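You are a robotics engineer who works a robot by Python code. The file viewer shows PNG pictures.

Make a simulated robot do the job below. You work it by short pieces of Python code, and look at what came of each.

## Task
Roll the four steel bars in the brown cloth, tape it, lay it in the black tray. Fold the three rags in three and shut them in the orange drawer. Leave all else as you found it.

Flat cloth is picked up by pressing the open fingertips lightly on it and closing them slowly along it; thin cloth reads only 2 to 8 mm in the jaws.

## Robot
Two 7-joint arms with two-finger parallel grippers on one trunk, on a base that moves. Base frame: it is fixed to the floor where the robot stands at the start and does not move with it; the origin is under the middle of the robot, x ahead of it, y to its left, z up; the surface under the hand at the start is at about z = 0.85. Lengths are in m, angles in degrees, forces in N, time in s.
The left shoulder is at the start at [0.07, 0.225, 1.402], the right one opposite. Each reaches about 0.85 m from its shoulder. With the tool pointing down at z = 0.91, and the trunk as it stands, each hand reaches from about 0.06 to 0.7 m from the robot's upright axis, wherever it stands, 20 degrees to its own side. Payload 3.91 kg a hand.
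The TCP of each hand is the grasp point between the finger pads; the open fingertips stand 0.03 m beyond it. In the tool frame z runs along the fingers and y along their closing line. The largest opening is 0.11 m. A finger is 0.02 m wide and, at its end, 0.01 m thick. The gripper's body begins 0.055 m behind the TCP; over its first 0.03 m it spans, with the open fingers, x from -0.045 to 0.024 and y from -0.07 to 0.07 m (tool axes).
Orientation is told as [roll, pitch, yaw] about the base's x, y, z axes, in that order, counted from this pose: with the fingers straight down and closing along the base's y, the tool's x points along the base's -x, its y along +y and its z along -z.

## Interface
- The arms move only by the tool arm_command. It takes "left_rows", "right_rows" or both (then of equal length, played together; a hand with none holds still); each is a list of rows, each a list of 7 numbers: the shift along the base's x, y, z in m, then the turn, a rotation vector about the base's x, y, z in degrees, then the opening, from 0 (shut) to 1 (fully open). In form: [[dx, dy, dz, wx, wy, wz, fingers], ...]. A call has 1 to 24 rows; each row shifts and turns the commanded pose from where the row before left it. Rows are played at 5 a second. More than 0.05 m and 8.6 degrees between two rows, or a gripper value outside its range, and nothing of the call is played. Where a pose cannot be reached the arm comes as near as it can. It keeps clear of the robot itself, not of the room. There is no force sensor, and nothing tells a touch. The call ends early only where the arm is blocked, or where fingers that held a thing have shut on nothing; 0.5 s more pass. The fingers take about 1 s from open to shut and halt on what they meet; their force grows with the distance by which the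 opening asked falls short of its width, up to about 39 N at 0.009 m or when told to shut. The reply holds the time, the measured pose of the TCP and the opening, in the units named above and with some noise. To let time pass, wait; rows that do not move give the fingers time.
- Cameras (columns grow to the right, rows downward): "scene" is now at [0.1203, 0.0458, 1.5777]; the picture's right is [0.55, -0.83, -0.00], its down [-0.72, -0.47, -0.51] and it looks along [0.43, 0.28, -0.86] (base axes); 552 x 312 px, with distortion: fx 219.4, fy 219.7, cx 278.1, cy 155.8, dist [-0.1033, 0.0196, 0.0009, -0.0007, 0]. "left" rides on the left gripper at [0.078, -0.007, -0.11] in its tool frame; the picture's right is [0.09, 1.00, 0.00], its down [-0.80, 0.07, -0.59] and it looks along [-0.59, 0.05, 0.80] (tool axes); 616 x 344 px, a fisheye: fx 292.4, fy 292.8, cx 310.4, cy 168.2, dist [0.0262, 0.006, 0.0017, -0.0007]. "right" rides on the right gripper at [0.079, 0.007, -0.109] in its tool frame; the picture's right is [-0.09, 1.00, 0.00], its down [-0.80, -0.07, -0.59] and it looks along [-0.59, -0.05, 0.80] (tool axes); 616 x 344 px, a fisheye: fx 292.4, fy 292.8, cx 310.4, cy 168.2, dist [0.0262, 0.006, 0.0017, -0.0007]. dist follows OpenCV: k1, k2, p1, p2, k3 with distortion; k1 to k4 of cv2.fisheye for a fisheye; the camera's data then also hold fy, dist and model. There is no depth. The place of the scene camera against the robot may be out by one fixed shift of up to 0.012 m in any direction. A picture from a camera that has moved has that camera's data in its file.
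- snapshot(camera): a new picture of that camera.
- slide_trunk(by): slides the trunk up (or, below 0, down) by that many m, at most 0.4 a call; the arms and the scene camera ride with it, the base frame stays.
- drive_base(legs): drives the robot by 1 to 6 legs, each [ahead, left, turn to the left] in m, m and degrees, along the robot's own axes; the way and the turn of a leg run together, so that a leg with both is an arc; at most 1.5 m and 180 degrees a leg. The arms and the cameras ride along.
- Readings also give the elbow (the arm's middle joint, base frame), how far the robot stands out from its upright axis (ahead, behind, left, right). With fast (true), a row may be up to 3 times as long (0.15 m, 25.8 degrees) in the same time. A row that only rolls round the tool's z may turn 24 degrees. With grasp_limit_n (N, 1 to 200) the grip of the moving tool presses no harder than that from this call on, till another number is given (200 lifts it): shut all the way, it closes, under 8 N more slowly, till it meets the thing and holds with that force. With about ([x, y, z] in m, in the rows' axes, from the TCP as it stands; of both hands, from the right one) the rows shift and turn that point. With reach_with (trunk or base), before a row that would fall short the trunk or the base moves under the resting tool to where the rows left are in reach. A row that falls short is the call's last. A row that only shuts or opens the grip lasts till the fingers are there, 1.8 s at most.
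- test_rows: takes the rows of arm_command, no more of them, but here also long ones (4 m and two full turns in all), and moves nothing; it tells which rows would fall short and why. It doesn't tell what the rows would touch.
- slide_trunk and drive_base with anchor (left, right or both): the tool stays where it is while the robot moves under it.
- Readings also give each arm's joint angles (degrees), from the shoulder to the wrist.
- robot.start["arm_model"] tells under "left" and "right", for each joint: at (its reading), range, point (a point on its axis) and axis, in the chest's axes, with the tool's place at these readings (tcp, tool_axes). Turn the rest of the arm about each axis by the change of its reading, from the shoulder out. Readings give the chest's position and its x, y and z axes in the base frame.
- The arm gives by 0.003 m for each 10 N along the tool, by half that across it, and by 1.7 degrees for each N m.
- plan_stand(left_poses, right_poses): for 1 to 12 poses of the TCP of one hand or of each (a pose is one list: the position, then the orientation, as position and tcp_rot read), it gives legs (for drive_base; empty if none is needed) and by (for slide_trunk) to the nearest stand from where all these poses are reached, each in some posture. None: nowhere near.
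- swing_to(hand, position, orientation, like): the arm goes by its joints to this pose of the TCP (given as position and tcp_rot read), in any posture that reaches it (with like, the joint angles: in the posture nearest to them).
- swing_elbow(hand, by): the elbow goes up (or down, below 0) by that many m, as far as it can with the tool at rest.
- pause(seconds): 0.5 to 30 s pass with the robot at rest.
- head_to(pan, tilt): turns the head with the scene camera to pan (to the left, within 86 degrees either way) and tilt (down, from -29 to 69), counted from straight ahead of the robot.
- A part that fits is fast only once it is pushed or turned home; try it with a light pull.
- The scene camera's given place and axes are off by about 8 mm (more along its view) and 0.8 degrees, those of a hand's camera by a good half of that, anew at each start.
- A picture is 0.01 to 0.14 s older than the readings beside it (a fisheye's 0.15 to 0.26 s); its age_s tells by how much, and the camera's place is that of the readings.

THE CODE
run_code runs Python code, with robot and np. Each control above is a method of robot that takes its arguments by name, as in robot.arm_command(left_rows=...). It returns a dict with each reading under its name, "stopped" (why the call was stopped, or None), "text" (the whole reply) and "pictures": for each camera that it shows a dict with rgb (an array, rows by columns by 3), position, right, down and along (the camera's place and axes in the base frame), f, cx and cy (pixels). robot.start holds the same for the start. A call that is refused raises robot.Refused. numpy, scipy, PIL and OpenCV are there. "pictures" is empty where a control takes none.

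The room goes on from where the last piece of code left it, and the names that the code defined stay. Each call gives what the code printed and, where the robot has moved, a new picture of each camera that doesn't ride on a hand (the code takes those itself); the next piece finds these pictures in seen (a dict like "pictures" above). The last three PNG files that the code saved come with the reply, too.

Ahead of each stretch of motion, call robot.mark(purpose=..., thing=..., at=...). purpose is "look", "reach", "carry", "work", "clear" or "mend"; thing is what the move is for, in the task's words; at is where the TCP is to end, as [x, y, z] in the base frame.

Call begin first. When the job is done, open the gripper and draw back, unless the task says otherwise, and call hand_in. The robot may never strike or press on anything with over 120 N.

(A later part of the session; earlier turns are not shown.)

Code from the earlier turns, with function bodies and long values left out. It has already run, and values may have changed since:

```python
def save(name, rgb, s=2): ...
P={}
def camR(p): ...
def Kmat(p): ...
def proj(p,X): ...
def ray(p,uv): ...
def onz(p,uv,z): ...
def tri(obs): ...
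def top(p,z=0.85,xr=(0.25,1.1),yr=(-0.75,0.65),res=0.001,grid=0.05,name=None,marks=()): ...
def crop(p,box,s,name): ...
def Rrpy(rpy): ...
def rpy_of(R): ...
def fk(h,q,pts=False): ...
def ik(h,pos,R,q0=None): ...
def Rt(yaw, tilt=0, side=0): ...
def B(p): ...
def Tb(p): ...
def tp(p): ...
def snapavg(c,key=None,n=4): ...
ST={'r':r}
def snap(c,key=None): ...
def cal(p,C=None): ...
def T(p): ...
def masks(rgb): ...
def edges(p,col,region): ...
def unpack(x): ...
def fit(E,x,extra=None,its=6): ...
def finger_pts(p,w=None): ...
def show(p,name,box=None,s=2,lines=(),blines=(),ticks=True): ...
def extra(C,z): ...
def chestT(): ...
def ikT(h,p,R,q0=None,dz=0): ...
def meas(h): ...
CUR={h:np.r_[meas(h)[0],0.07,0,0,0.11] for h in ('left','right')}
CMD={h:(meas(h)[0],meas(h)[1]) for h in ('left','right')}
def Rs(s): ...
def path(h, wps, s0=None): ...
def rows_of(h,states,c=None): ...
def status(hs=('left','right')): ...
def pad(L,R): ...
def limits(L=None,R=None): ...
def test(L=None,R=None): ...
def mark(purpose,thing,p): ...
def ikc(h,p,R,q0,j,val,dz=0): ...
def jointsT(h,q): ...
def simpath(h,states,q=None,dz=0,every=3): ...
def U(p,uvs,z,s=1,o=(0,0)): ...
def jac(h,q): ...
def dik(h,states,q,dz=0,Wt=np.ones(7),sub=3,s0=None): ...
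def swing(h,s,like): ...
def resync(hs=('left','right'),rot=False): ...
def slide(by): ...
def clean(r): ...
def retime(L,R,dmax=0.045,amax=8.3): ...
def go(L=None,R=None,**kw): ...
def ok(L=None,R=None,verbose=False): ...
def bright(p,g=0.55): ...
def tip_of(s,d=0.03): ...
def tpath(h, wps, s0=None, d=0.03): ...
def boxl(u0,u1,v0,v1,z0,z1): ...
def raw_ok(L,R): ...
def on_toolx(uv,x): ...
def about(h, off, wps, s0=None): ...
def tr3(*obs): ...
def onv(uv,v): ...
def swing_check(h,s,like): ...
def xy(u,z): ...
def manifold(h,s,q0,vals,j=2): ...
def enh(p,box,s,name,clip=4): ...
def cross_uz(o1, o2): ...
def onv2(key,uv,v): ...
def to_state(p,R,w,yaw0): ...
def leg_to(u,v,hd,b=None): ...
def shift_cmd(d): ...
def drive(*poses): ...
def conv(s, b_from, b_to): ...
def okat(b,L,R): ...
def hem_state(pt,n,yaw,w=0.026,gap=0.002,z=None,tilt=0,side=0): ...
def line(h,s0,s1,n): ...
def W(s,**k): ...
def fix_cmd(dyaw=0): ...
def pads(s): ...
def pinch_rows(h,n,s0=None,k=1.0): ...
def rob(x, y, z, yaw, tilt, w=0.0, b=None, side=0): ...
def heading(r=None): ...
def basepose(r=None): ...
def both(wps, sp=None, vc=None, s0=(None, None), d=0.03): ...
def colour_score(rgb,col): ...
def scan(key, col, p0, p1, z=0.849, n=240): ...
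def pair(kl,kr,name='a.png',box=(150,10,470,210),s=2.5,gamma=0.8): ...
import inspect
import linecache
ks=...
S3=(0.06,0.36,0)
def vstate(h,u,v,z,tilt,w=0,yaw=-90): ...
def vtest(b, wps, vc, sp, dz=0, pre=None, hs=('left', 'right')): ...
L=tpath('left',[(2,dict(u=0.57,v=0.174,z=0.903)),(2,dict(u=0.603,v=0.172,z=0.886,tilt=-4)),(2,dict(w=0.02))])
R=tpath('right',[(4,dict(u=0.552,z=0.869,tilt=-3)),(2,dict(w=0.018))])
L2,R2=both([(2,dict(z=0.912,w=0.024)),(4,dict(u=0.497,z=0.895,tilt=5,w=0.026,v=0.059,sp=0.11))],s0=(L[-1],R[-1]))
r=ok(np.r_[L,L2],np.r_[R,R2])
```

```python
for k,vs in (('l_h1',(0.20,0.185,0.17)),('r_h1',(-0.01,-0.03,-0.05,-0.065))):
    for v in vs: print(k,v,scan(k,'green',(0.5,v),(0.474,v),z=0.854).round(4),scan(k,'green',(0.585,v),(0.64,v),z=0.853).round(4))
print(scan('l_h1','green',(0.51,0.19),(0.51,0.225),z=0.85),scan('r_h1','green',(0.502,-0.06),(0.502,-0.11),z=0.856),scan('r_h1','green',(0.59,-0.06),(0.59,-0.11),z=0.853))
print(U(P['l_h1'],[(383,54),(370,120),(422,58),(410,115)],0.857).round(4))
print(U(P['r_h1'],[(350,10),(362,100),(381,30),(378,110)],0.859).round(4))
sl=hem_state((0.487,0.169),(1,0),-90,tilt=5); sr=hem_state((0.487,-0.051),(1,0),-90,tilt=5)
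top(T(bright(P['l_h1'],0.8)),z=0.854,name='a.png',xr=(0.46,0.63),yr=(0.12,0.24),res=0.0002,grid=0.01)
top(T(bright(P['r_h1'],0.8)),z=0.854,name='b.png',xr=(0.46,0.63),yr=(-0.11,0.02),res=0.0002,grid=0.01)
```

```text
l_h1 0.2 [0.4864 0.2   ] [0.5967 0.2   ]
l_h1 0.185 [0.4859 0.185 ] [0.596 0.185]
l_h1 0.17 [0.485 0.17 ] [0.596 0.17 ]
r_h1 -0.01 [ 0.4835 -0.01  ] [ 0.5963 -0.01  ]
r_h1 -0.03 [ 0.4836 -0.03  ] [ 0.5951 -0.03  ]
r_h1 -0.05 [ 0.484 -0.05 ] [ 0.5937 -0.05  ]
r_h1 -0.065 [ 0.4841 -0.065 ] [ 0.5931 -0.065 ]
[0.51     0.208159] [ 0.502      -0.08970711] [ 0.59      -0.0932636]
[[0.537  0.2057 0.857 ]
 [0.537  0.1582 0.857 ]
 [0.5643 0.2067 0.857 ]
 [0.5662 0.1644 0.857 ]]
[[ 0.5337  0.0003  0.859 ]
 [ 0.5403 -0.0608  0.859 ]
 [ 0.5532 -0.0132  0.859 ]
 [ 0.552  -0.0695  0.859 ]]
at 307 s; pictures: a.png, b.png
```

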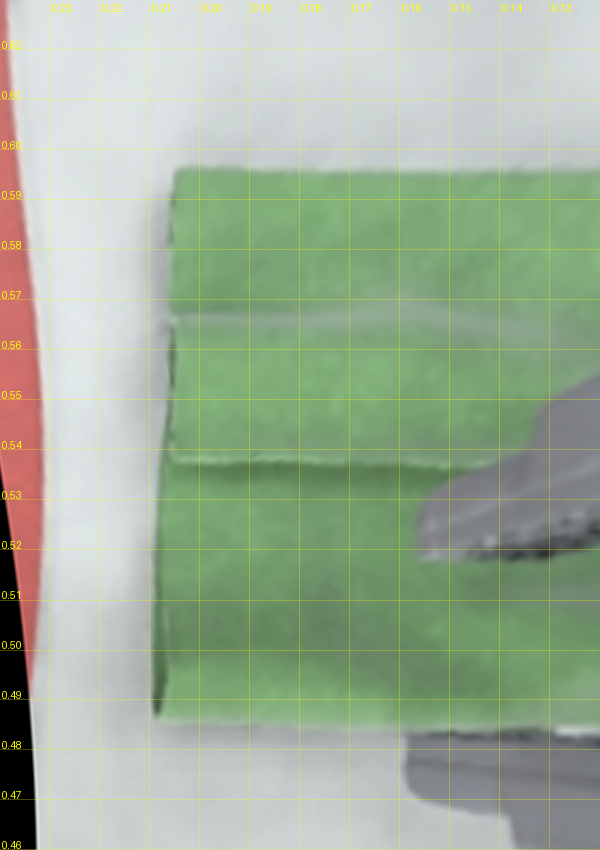

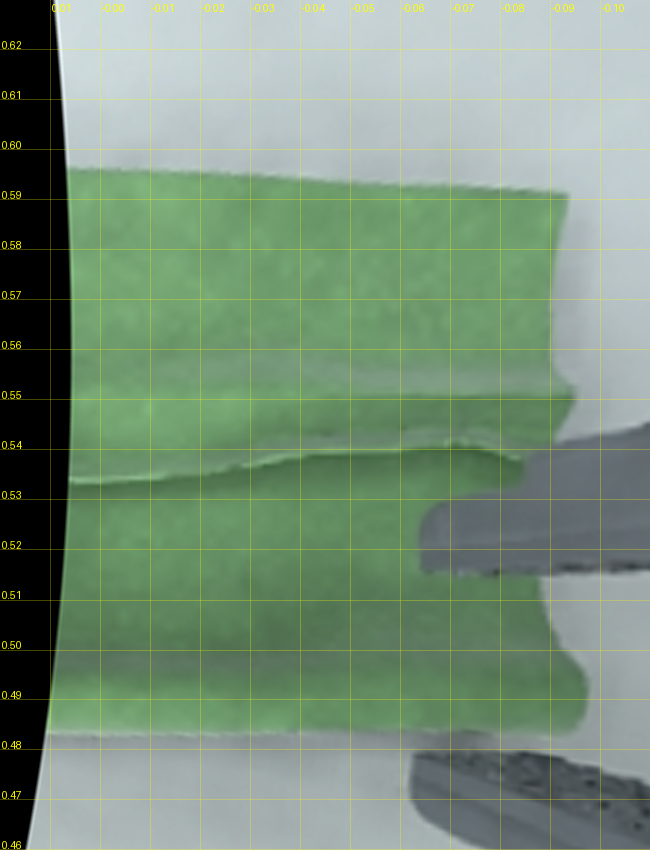

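```python
def slide(by):
    z0=ST['r']['chest position'][2]; e0=np.mean([meas(h)[0]-CMD[h][0] for h in CUR],0)
    r=robot.slide_trunk(by=by); ST['r']=r
    d=np.mean([meas(h)[0]-CMD[h][0] for h in CUR],0)-e0
    for h in CUR:
        CMD[h]=(CMD[h][0]+d,CMD[h][1]); CUR[h][:3]+=d
    print('slid',d.round(4),clean(r)); status(); return r
mark('reach','the green rag',(0.503,0.059,0.8785))
L=tpath('left',[(3,dict(u=0.4955,z=0.8490))]); R=tpath('right',[(3,dict(u=0.4945,z=0.8478))])
L=np.r_[L,pinch_rows('left',(1,0),s0=L[-1])]; R=np.r_[R,pinch_rows('right',(1,0),s0=R[-1])]
print(ok(L,R)); go(L,R,grasp_limit_n=20)
snap('left','l_h2'); snap('right','r_h2')
pair('l_h2','r_h2',box=(200,0,480,200),s=3.2)
```

```text
True
left pos [0.5012 0.1669 0.8817] err mm [-2.7 -2.1  2.8] deg [-0.3 -0.3 -0.6] w 0.003 q [80.8, 31.5, -118.2, 96.8, -55.2, -16.3, 63.4] elbow [0.4 0.4 1.3]
right pos [ 0.5009 -0.0517  0.8815] err mm [-1.9 -0.7  3.8] deg [-0.1 -0.1 -0. ] w 0.0022 q [2.8, 3.2, -32.1, 95.6, 36.0, -92.4, 85.7] elbow [ 0.16 -0.2   1.05]
t 310.1 chest [0.068 0.037 1.349] stopped None
at 310 s; pictures: scene, a.png
```

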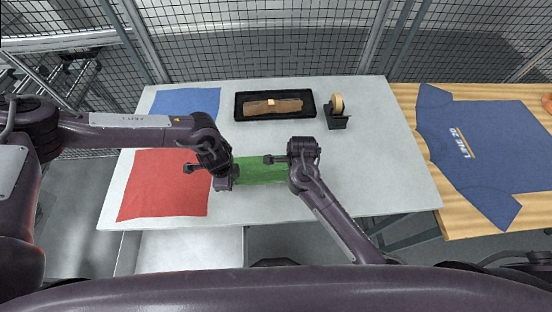

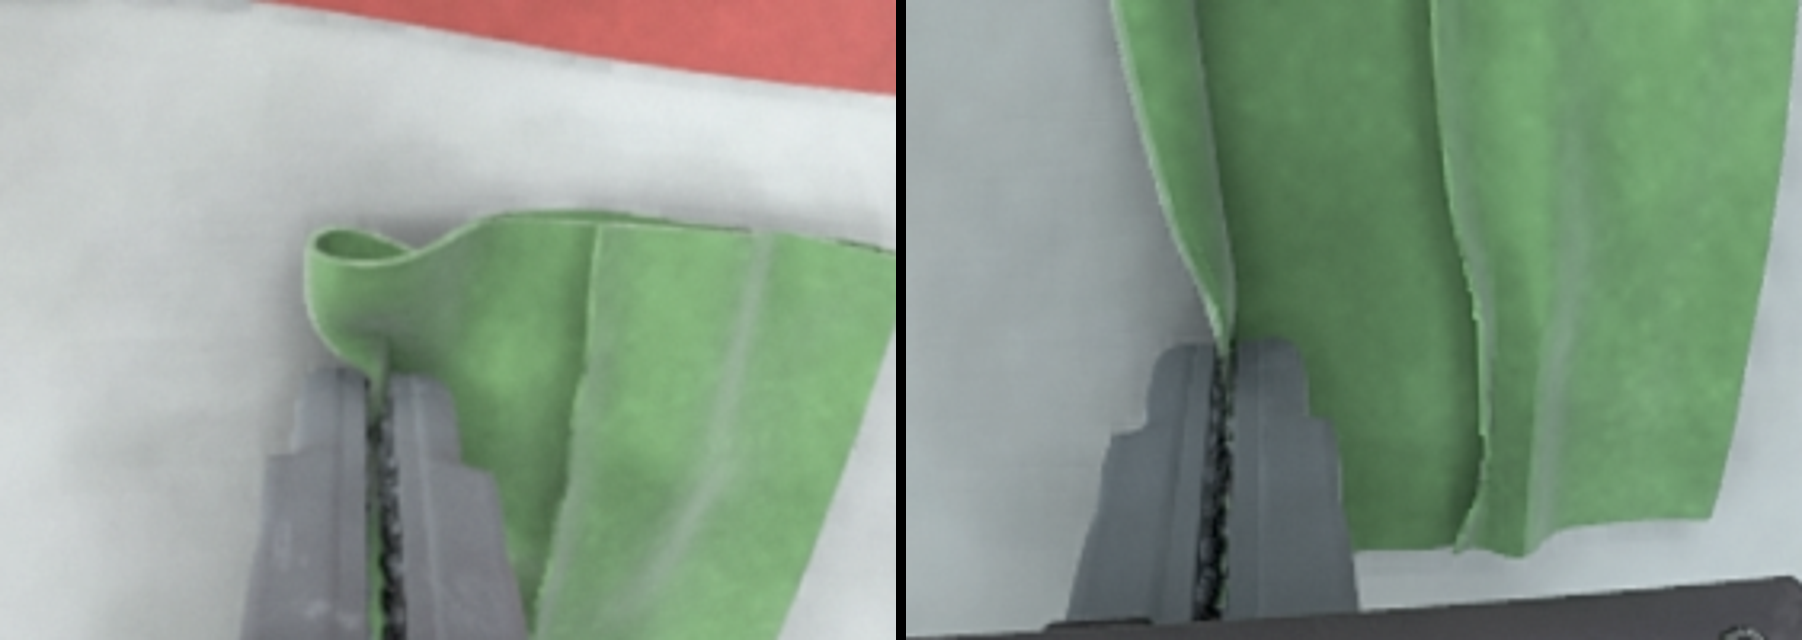

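```python
mark('carry','the green rag',(0.49,0.059,1.09))
L,R=both([(3,dict(u=0.515,z=0.905,tilt=8)),(4,dict(u=0.50,z=0.972,tilt=14))],sp=0.1105,vc=0.059)
r=ok(L,R); print(r)
if r is True:
    go(L,R)
    if min(ST['r']['left_gripper_width'],ST['r']['right_gripper_width'])>0.001:
        slide(0.09)
    snapavg('left','l_h3',2); snapavg('right','r_h3',2); snapavg('scene','s_h3',4)
    pair('l_h3','r_h3',box=(180,0,460,200),s=3.2)
    enh(P['s_h3'],(195,120,335,220),10,'c.png',2.0)
```

```text
True
left pos [0.4912 0.1684 1.0008] err mm [-1.5 -1.1 -0.3] deg [ 0.1  0.1 -0.5] w 0.0022 q [93.5, 39.5, -112.5, 118.2, -67.5, -20.8, 76.2] elbow [0.38 0.43 1.36]
right pos [ 0.4924 -0.0525  1.0028] err mm [-0.3 -1.   1.7] deg [-0.3  0.1 -0. ] w 0.0022 q [10.0, 17.2, -43.4, 117.2, 38.0, -105.4, 97.7] elbow [ 0.2  -0.27  1.07]
t 312.1 chest [0.071 0.037 1.35 ] stopped None
slid [-0.0001 -0.0001  0.0892] []
left pos [0.4915 0.1684 1.09  ] err mm [-1.1 -1.  -0.3] deg [ 0.2  0.1 -0.5] w 0.0022 q [94.2, 39.2, -113.4, 118.2, -66.9, -20.5, 76.4] elbow [0.38 0.43 1.45]
right pos [ 0.492  -0.0526  1.0919] err mm [-0.7 -1.1  1.6] deg [-0.3  0.1 -0. ] w 0.0022 q [9.3, 16.9, -42.7, 117.3, 36.5, -105.1, 98.5] elbow [ 0.19 -0.26  1.16]
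t 314.1 chest [0.071 0.037 1.439] stopped None
at 317 s; pictures: scene, a.png, c.png
```

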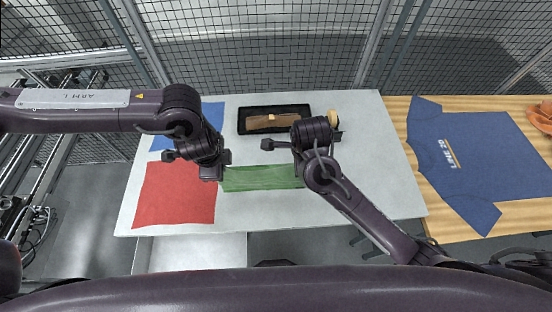

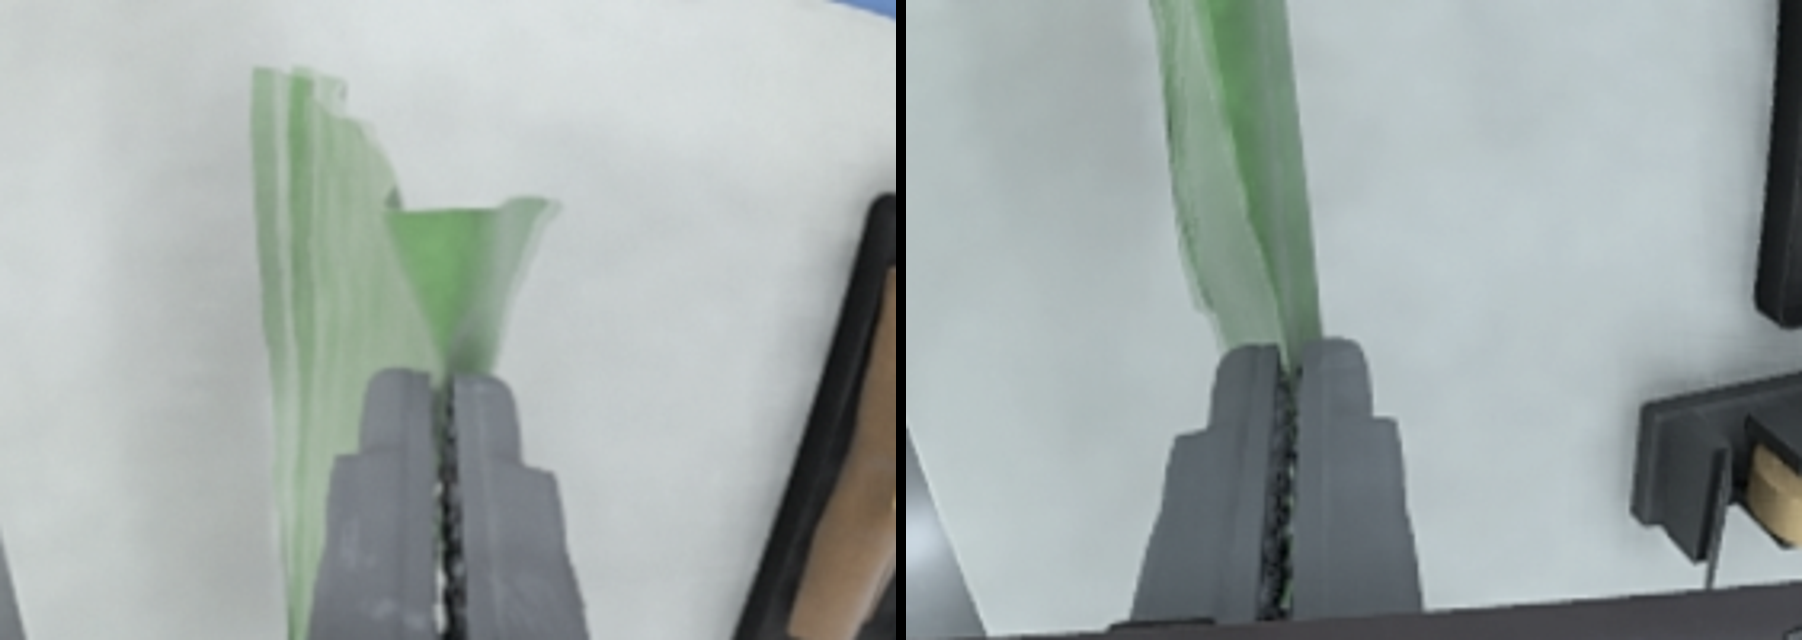

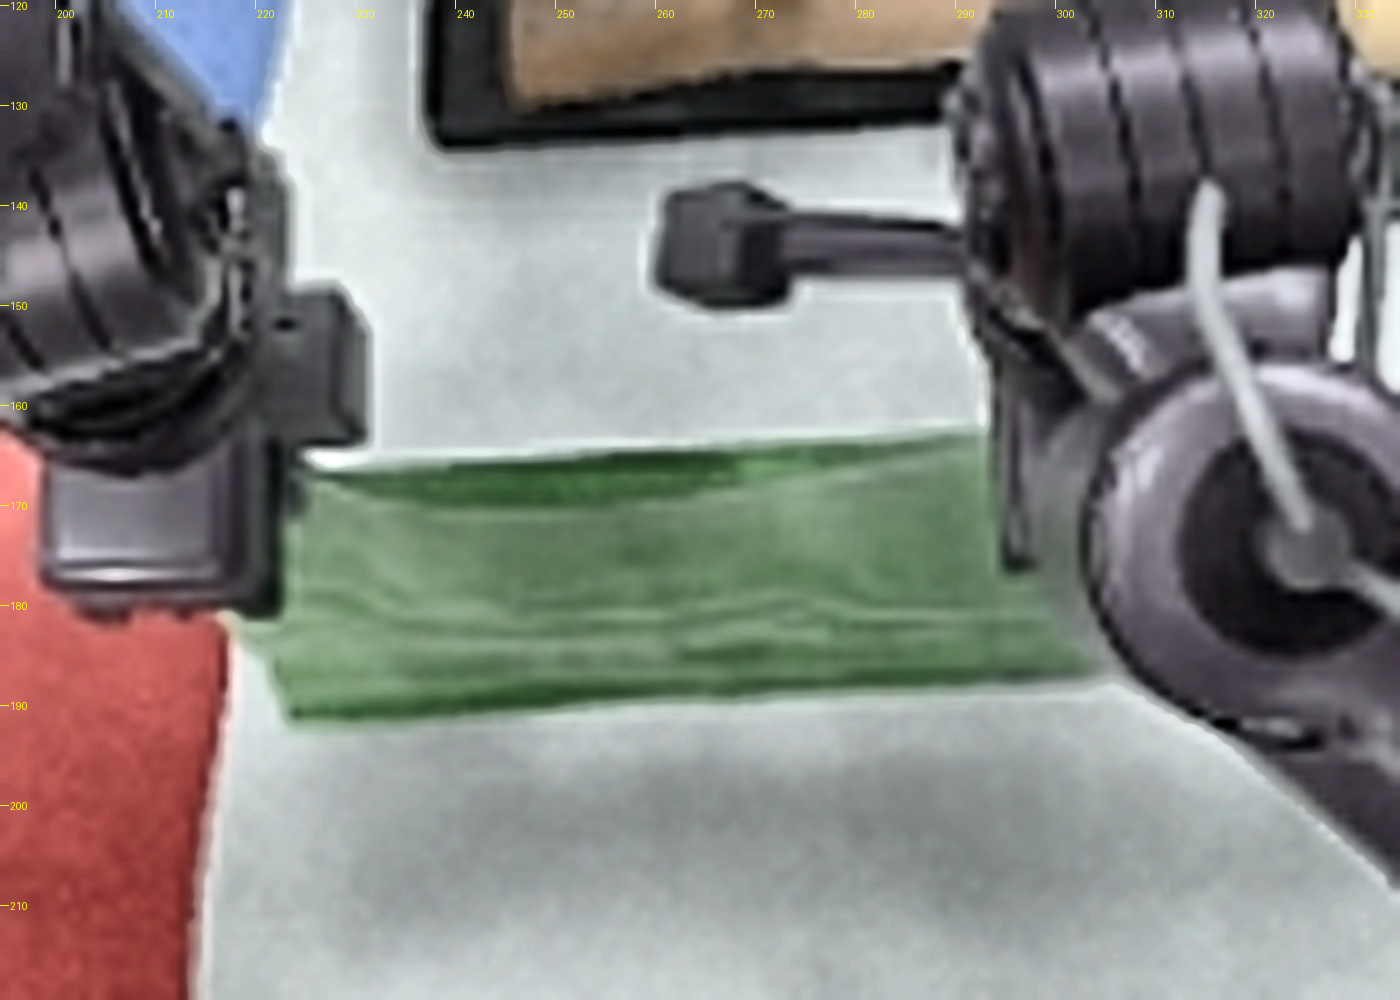

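```python
snap('left','l_h4'); snap('right','r_h4'); snapavg('scene','s_h4',3)
enh(P['l_h4'],(230,0,400,160),7,'a.png',2.0)
enh(P['r_h4'],(220,0,390,160),7,'b.png',2.0)
enh(P['s_h4'],(205,150,320,205),12,'c.png',2.0)
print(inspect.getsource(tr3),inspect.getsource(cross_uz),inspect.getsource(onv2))
```

```text
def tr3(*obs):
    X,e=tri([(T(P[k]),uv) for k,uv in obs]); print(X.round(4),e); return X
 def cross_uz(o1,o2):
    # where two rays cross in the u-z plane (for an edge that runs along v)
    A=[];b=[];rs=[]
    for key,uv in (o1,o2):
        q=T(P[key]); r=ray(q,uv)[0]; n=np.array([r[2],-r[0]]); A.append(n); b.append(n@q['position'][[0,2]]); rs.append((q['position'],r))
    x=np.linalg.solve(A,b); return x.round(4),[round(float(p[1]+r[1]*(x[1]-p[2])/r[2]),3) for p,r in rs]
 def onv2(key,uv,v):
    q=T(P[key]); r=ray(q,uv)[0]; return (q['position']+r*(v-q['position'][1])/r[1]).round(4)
at 317 s; pictures: a.png, b.png, c.png
```

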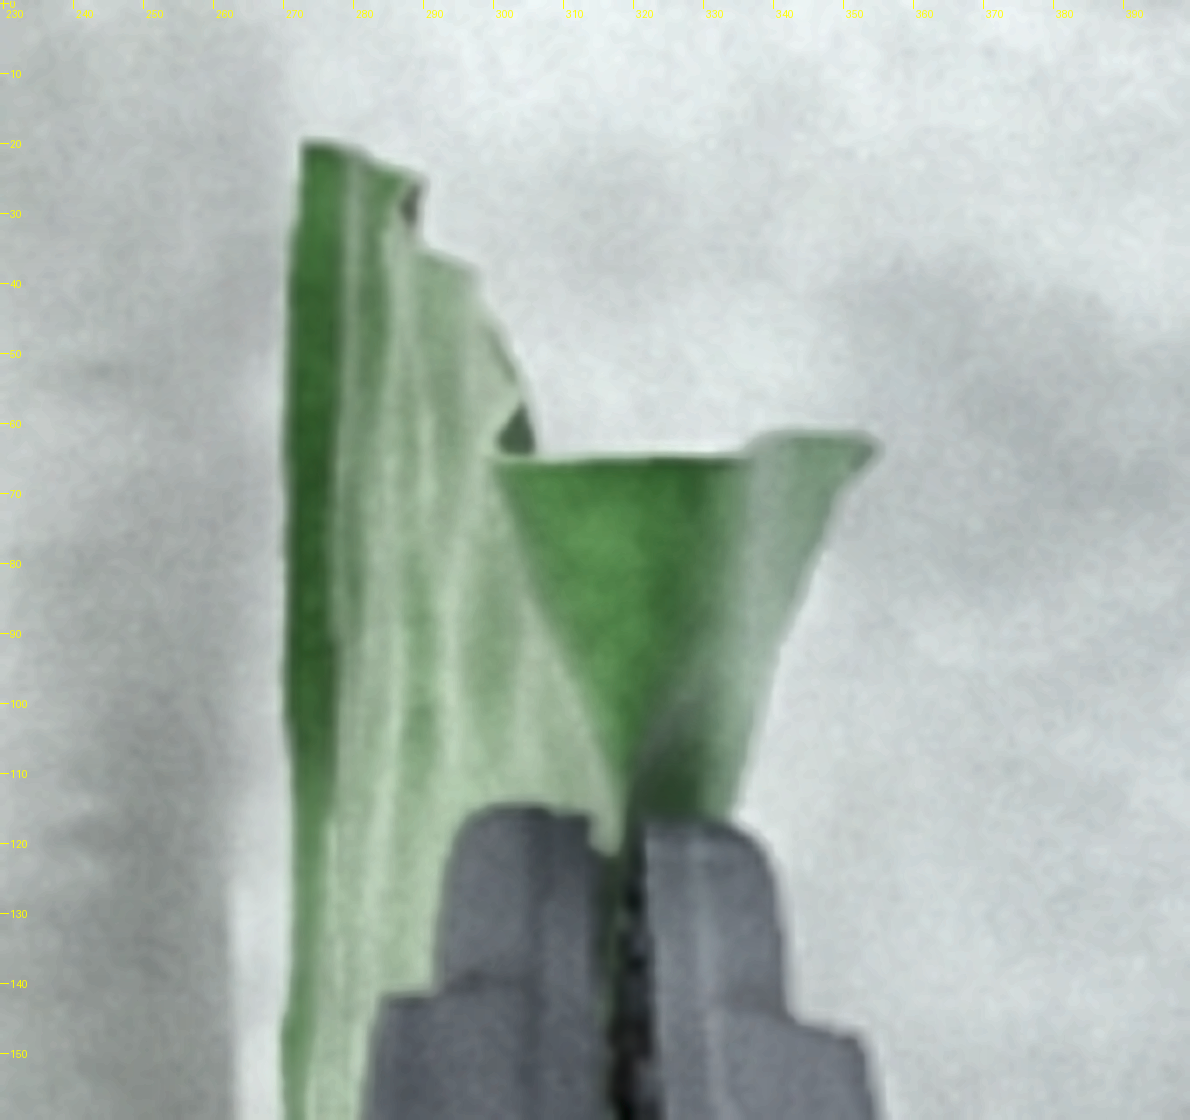

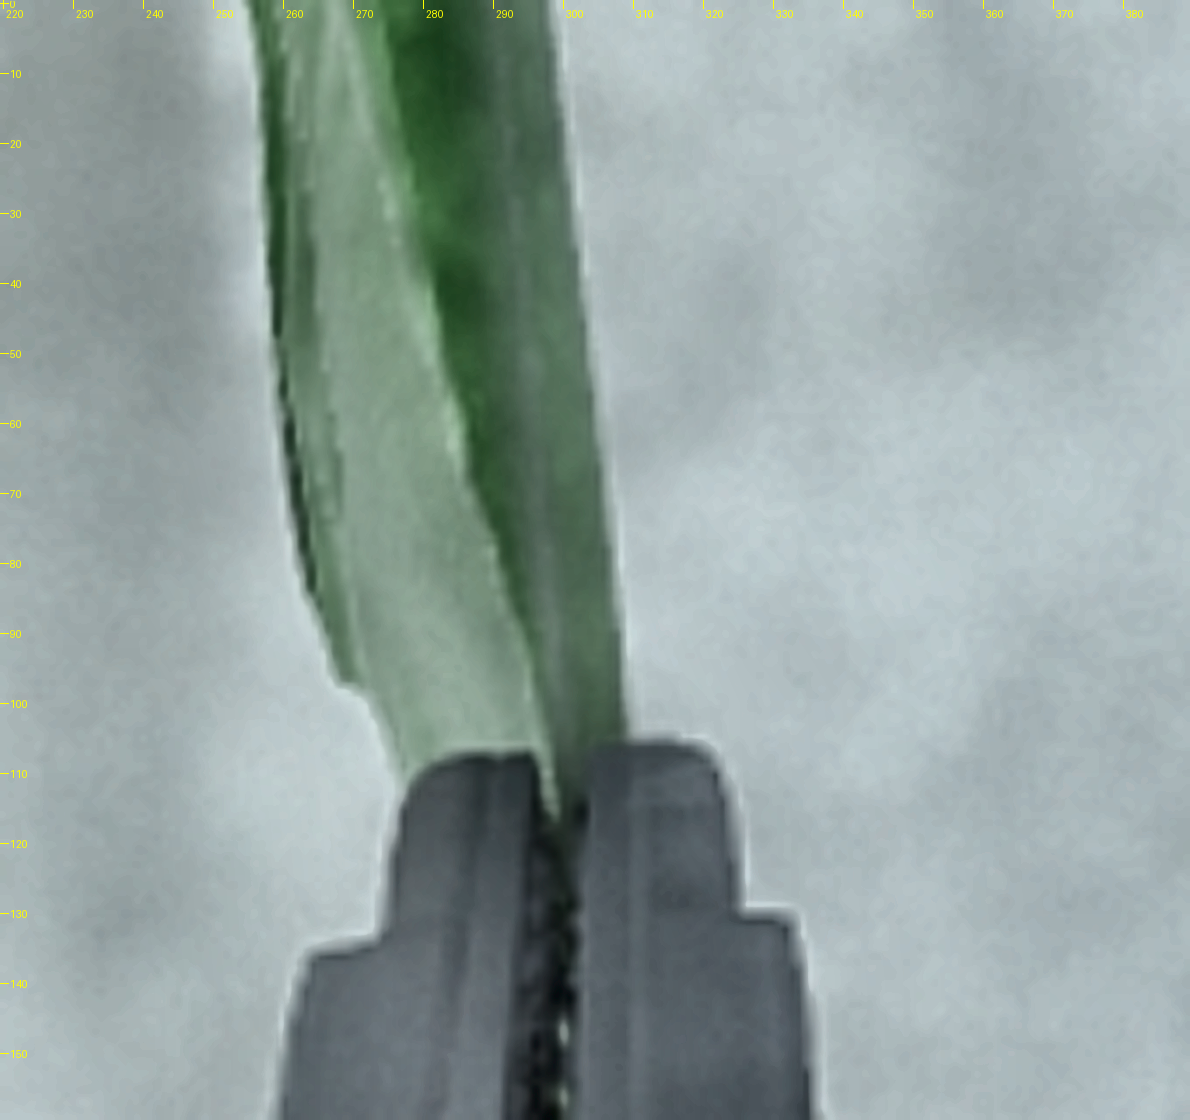

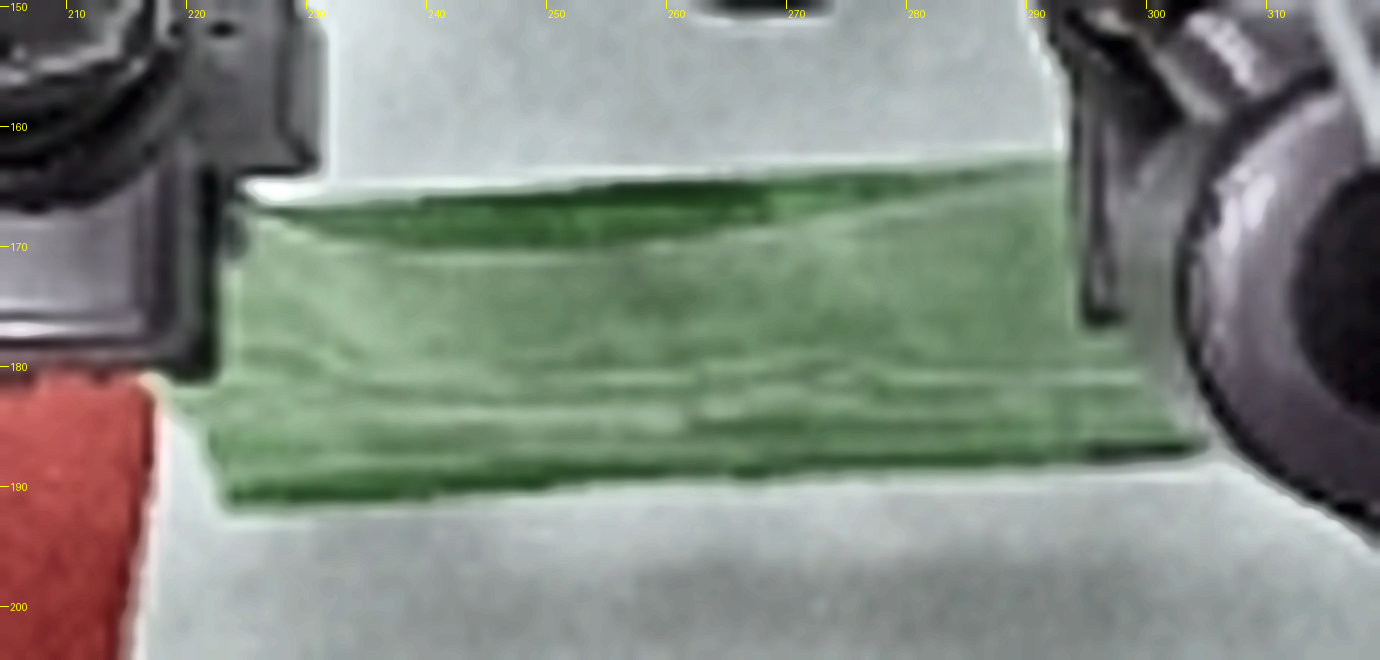

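```python
tr3(('l_h4',(272.6,20)),('s_h4',(223.3,192.2)))
print(cross_uz(('r_h4',(258,40)),('s_h4',(280,188.7))), cross_uz(('l_h4',(270,100)),('s_h4',(240,191.5))))
tr3(('r_h4',(267.5,97)),('s_h4',(305,186.8)))
for uv in [(272.6,20),(280,21),(289,25),(289,35),(297,38),(304,55),(306,64),(299,65),(335,64),(354,63)]: print(uv,onv2('l_h4',uv,0.206))
print(tip_of(CUR['left']),tip_of(CUR['right']))
```

```text
[0.495  0.2015 0.88  ] [array([0.3, 0.2]), array([-0.1,  0.1])]
(array([0.4919, 0.8954]), [-0.035, -0.001]) (array([0.4937, 0.8834]), [0.11, 0.141])
[ 0.489  -0.0896  0.9142] [array([-2.6, -2.9]), array([ 0.9, -0.8])]
(272.6, 20) [0.4911 0.206  0.91  ]
(280, 21) [0.4972 0.206  0.9162]
(289, 25) [0.5018 0.206  0.9395]
(289, 35) [0.494  0.206  0.9856]
(297, 38) [0.4978 0.206  0.996 ]
(304, 55) [0.4926 0.206  1.042 ]
(306, 64) [0.4899 0.206  1.0591]
(299, 65) [0.4861 0.206  1.0608]
(335, 64) [0.505  0.206  1.0583]
(354, 63) [0.5165 0.206  1.0553]
[  0.49991146   0.16943173   1.06115    -90.          14.           0.           0.        ] [  0.49991146  -0.05156827   1.06115    -90.          14.           0.           0.        ]
at 317 s; pictures: none, as the robot has not moved
```

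```python
status()
print([k for k in P if P[k].get('cam','scene')=='scene'][:12])
p0=robot.start['pictures']['scene']; p0['cam']='scene'
box=[[(0.0,0.85,z),(0.7,0.85,z)] for z in (0.0,0.85,1.45)]+[[(u,0.85,0),(u,0.85,1.45)] for u in (0.3,0.5,0.7)]
show(bright(p0,0.8),'a.png',None,3,lines=box)
show(bright(P['s_h4'],0.8),'b.png',(0,0,300,312),4,lines=box)
```

```text
left pos [0.4915 0.1684 1.09  ] err mm [-1.1 -1.  -0.3] deg [ 0.2  0.1 -0.5] w 0.0022 q [94.2, 39.2, -113.4, 118.2, -66.9, -20.5, 76.4] elbow [0.38 0.43 1.45]
right pos [ 0.492  -0.0526  1.0919] err mm [-0.7 -1.1  1.6] deg [-0.3  0.1 -0. ] w 0.0022 q [9.3, 16.9, -42.7, 117.3, 36.5, -105.1, 98.5] elbow [ 0.19 -0.26  1.16]
t 314.1 chest [0.071 0.037 1.439] stopped None
['scene', 's1', 's2', 's3', 's9', 's10', 's14', 's15', 's16', 's17', 's19', 's20']
at 317 s; pictures: a.png, b.png
```

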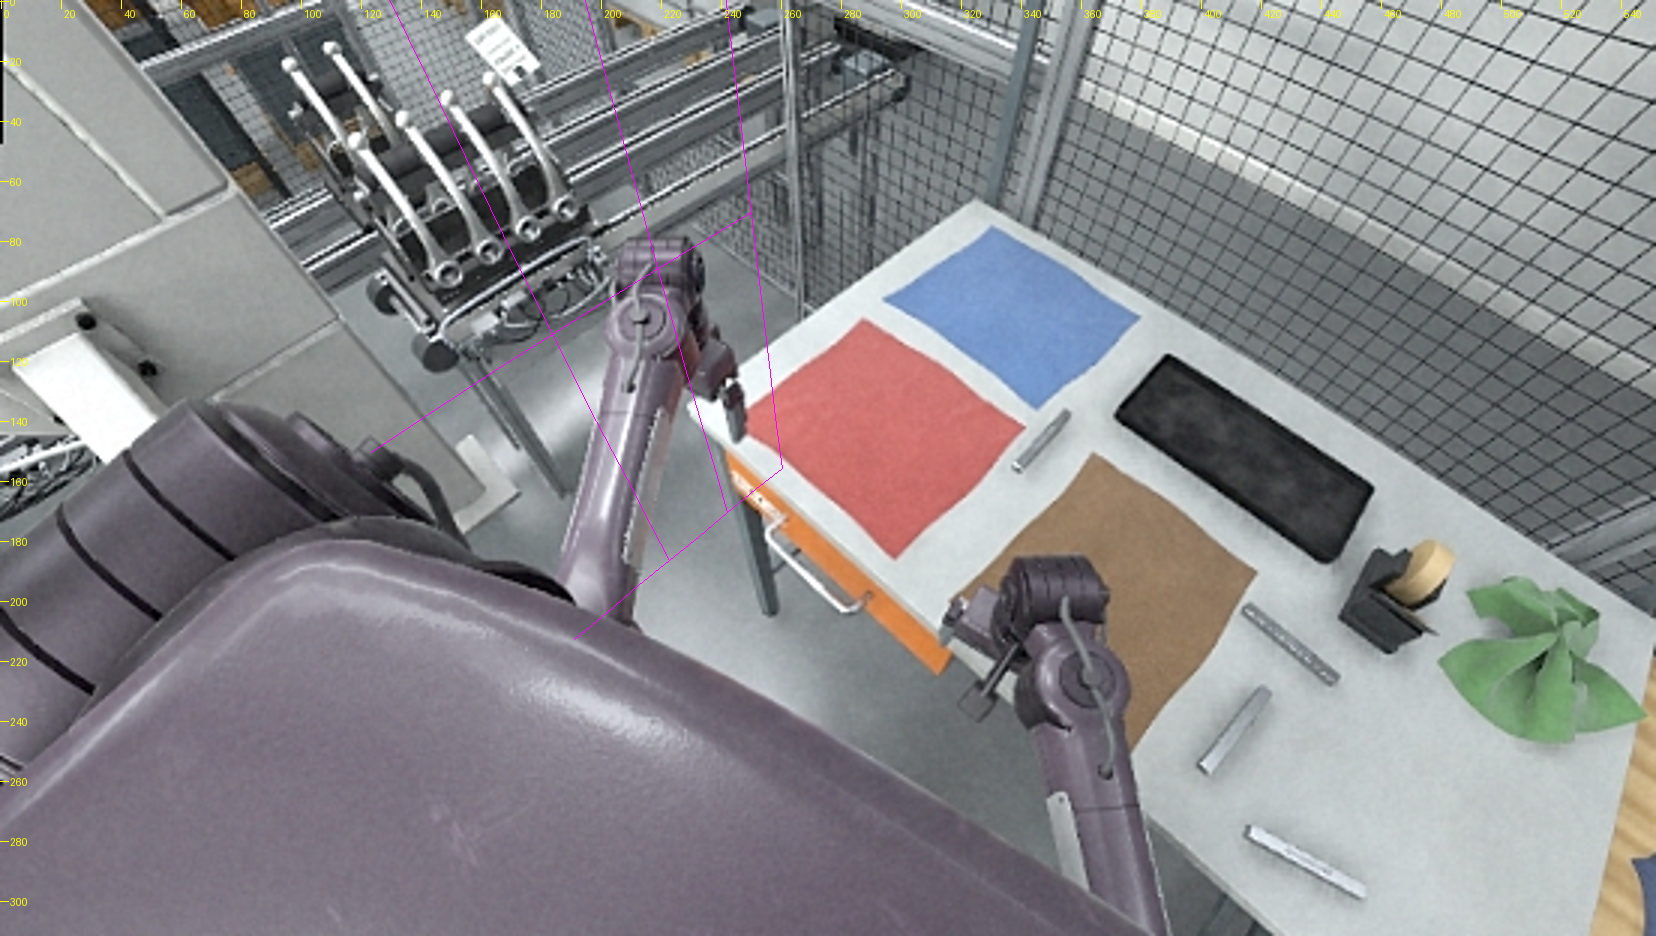

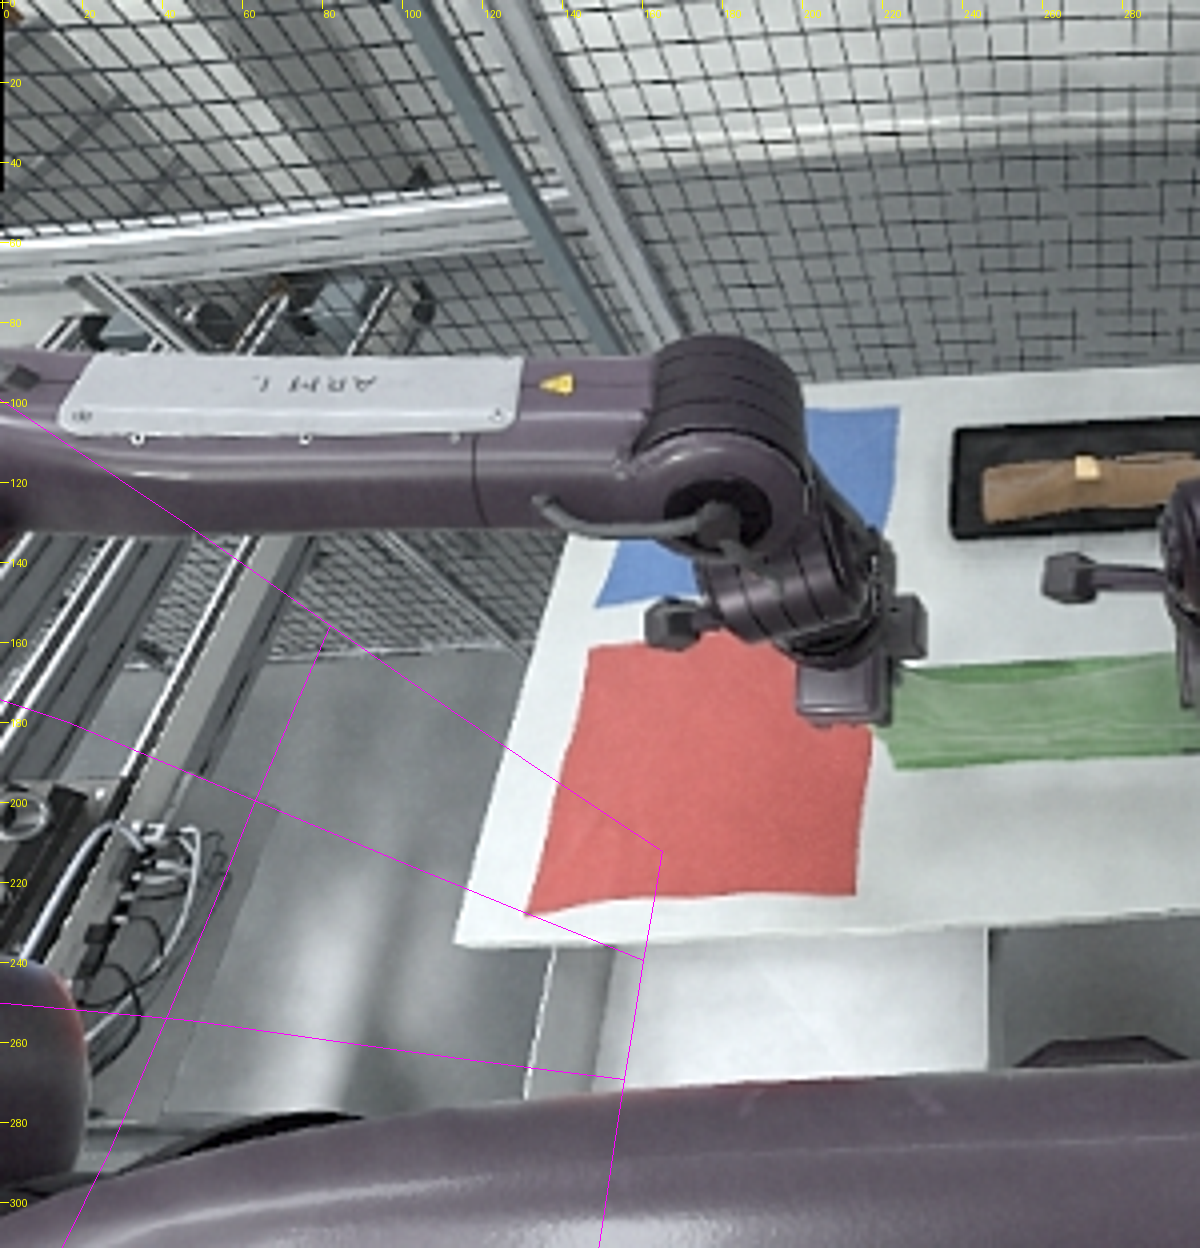

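```python
P['s_start']=p0
print('cabinet foot',U(p0,[(152,176),(173,164),(157,146),(160,160)],0.0).round(2).tolist(),'conveyor leg',U(p0,[(187,164)],0.0).round(2))
for u0 in (0.25,0.28,0.31):
    print(u0,vtest(S3,[(0.40,1.055,15),(0.33,1.04,15),(u0+0.005,0.95,6),(u0,0.88,0),(u0-0.085,0.795,-5),(u0-0.02,0.722,-14 if u0<0.29 else -3)],0.315,0.11,0))
```

```text
cabinet foot [[-0.07, 1.34, 0.0], [0.12, 1.31, 0.0], [0.11, 1.58, 0.0], [0.06, 1.43, -0.0]] conveyor leg [[0.21 1.22 0.  ]]
0.25 True
0.28 True
0.31 True
at 317 s; pictures: scene
```

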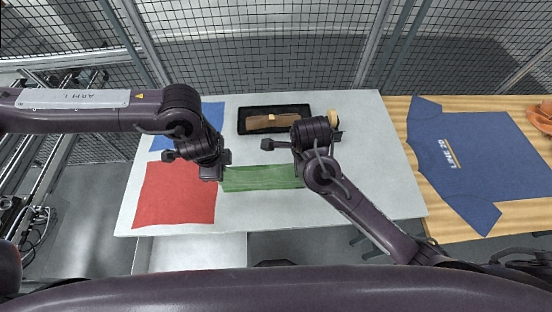

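```python
wl=[(0.40,1.055,15),(0.33,1.04,15),(0.295,0.95,6),(0.26,0.885,0),(0.195,0.84,-6),(0.158,0.787,-9),(0.241,0.716,-14)]
t=vtest(S3,wl,0.315,0.11,0); print(t)
if t is True:
    mark('carry','the green rag',(0.49,0.38,1.09))
    drive(S3)
    snapavg('scene','s_h5',3); snap('left','l_h5'); snap('right','r_h5')
    show(bright(P['s_h5'],0.8),'a.png',(120,60,440,312),4)
    pair('l_h5','r_h5','b.png',(0,0,616,344),1.5)
```

```text
True
base [ 0.063  0.234 -0.368] ["stopped in leg 1: the robot was blocked (the scanner: something stands in the base's way); the commanded pose is now the measured one"]
left pos [0.4876 0.3646 1.0909] err mm [-1.2 -1.1  0.6] deg [ 0.1  0.1 -0.6] w 0.0022 q [94.3, 39.3, -113.4, 118.3, -67.0, -20.5, 76.5] elbow [0.38 0.63 1.45]
right pos [0.4891 0.1437 1.0929] err mm [-0.6 -1.   2.6] deg [-0.3  0.1 -0.1] w 0.0022 q [9.4, 17.0, -42.8, 117.5, 36.5, -105.2, 98.6] elbow [ 0.19 -0.07  1.16]
t 323.2 chest [0.068 0.231 1.439] stopped stopped in leg 1: the robot was blocked (the scanner: something stands in the base's way); the commanded pose is now the measured one
at 323 s; pictures: scene, a.png, b.png
```

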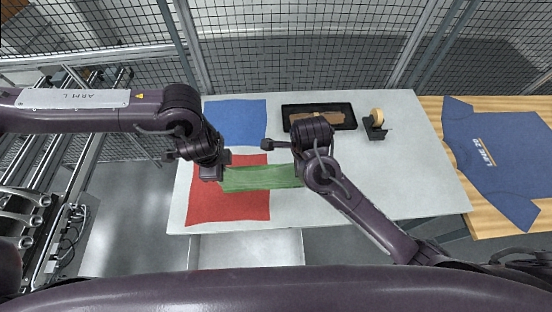

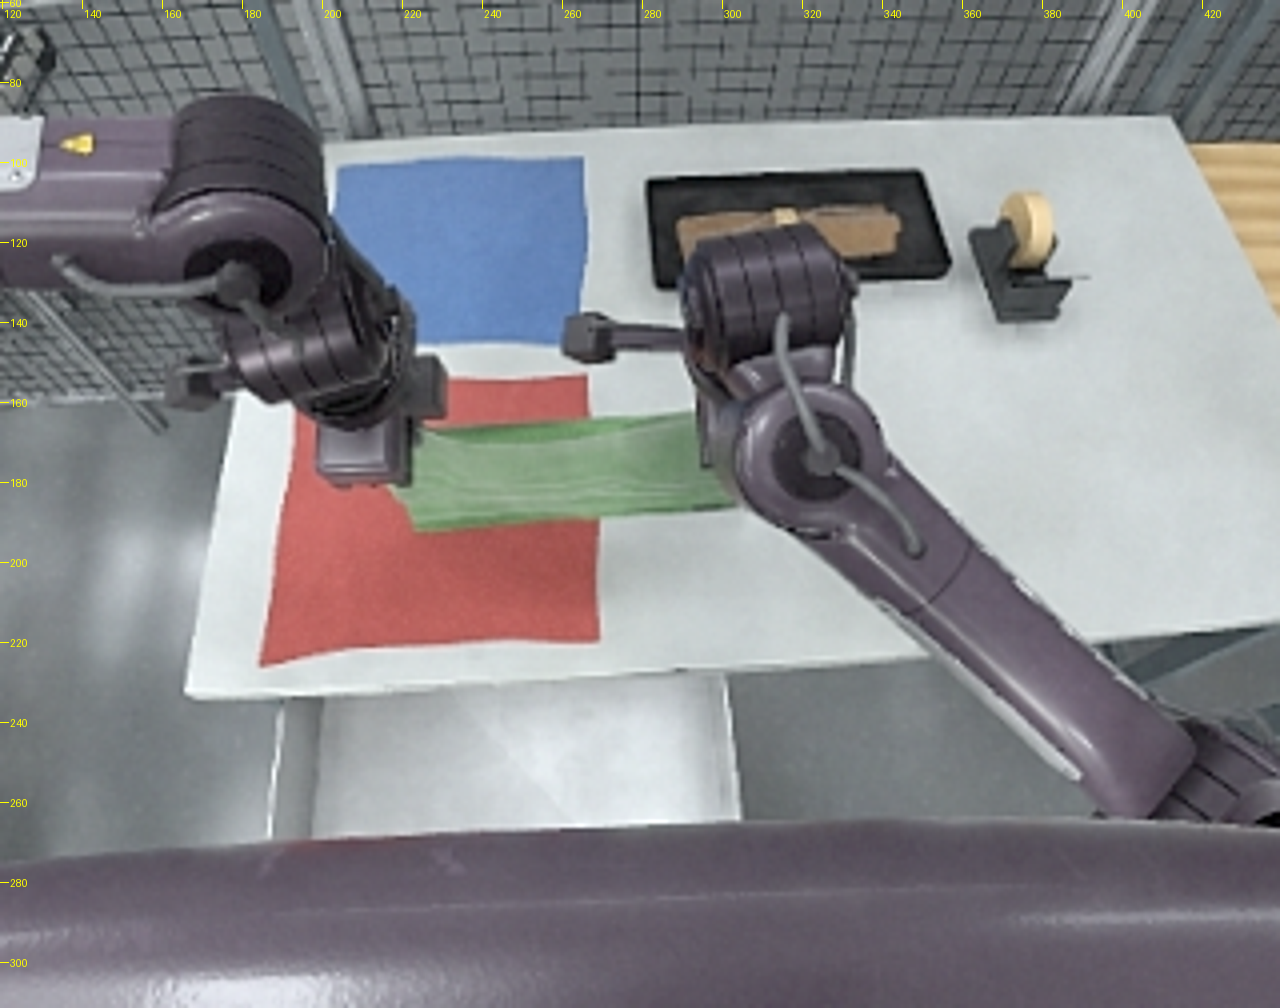

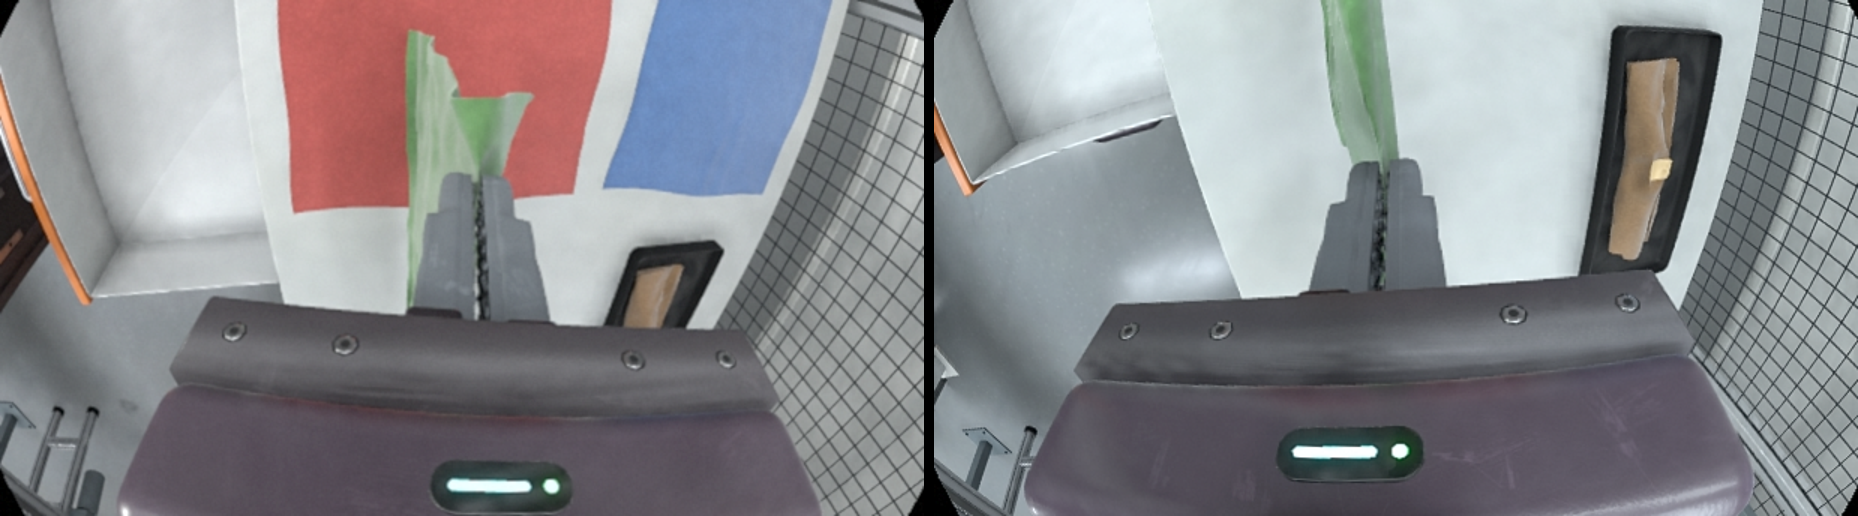

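```python
print(ST['r']['text'][:400])
b=basepose(); print(b)
for hd in (b[2],8,15):
    bb=(b[0],b[1],hd)
    for vc in (0.29,0.31):
        print(round(hd,1),vc,'green',vtest(bb,wl,vc,0.11,0))
```

```text
t: 323.2
left_position: [0.5485, 0.2642, 1.0909]
left_tcp_rot: [13.9, 0.1, -101.4]
left_gripper_width: 0.0022
left_joint angles: [94.3, 39.3, -113.4, 118.3, -67.0, -20.5, 76.5]
left_elbow: [0.493, 0.545, 1.4501]
right_position: [0.5076, 0.0471, 1.0929]
right_tcp_rot: [13.9, -0.3, -100.9]
right_gripper_width: 0.0022
right_joint angles: [9.4, 17.0, -42.8, 117.5, 36.5, -105.2, 98.6]
right_elbow: [0.1
[ 0.06262319  0.23352103 -0.36803532]
-0.4 0.29 green True
-0.4 0.31 green True
8 0.29 green right hand would fall short: row 2, 3, 4, 5, 6, 7 (row 2: the arm would meet the robot's body; short by 0.01 m and 0.0 degrees; another posture of the arm reaches the last pose; with reach_with the robot looks for a place from which the rows are in reach)
8 0.31 green right hand would fall short: row 2 (row 2: the arm would meet the robot's body; short by 0.012 m and 0.0 degrees; another posture of the arm reaches the last pose; with reach_with the robot looks for a place from which the rows are in reach)
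15 0.29 green right hand would fall short: row 2, 3, 4, 5, 6, 7 (row 2: the arm would meet the robot's body; short by 0.021 m and 0.0 degrees; another posture of the arm reaches the last pose; with reach_with the robot looks for a place from which the rows are in reach)
15 0.31 green right hand would fall short: row 2, 3, 4, 5, 6, 7 (row 2: the arm would meet the robot's body; short by 0.022 m and 0.0 degrees; another posture of the arm reaches the last pose; with reach_with the robot looks for a place from which the rows are in reach)
at 323 s; pictures: scene
```

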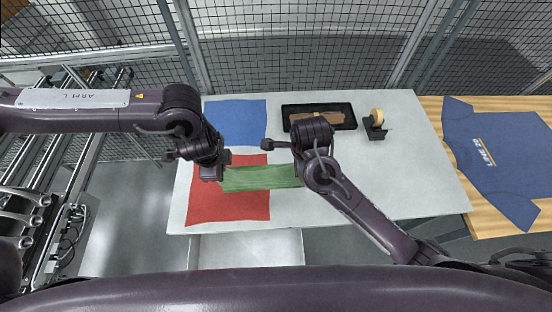

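```python
print(U(P['l_h5'],[(62,198),(182,189)],0.805).round(3).tolist(),U(P['l_h5'],[(56,200),(20,120)],0.82).round(3).tolist(),U(P['l_h5'],[(160,40),(178,170)],0.8485).round(3).tolist())
mark('carry','the green rag',(0.165,0.30,0.817))
L,R=both([(3,dict(u=0.40,z=1.055,tilt=15,v=0.28)),(2,dict(u=0.33,z=1.04,v=0.295)),(3,dict(u=0.292,z=0.95,tilt=6,v=0.30)),(3,dict(u=0.262,z=0.887,tilt=0)),(5,dict(u=0.197,z=0.84,tilt=-6)),(5,dict(u=0.162,z=0.788,tilt=-9))],sp=0.1105,vc=0.254)
r=ok(L,R); print(r,len(L))
if r is True:
    go(L,R)
    snap('left','l_h6'); snap('right','r_h6')
    pair('l_h6','r_h6','a.png',(100,0,520,230),2.2)
```

```text
[[0.105, 0.118, 0.805], [0.347, 0.119, 0.805]] [[0.102, 0.126, 0.82], [0.104, 0.287, 0.82]] [[0.364, 0.376, 0.848], [0.36, 0.191, 0.848]]
True 21
left pos [0.165  0.4091 0.8184] err mm [-1.7 -1.4  0.8] deg [-0.1 -0.1 -0.6] w 0.0022 q [41.0, 41.9, -124.7, 103.0, -30.1, -40.2, 47.8] elbow [0.28 0.64 1.25]
right pos [0.1666 0.1884 0.82  ] err mm [-0.1 -1.1  2.4] deg [-0.3 -0.1  0.1] w 0.0022 q [-22.4, 21.5, -53.6, 96.1, -3.5, -71.1, 149.1] elbow [ 0.03 -0.09  1.17]
t 330.1 chest [0.064 0.232 1.439] stopped None
at 331 s; pictures: scene, a.png
```

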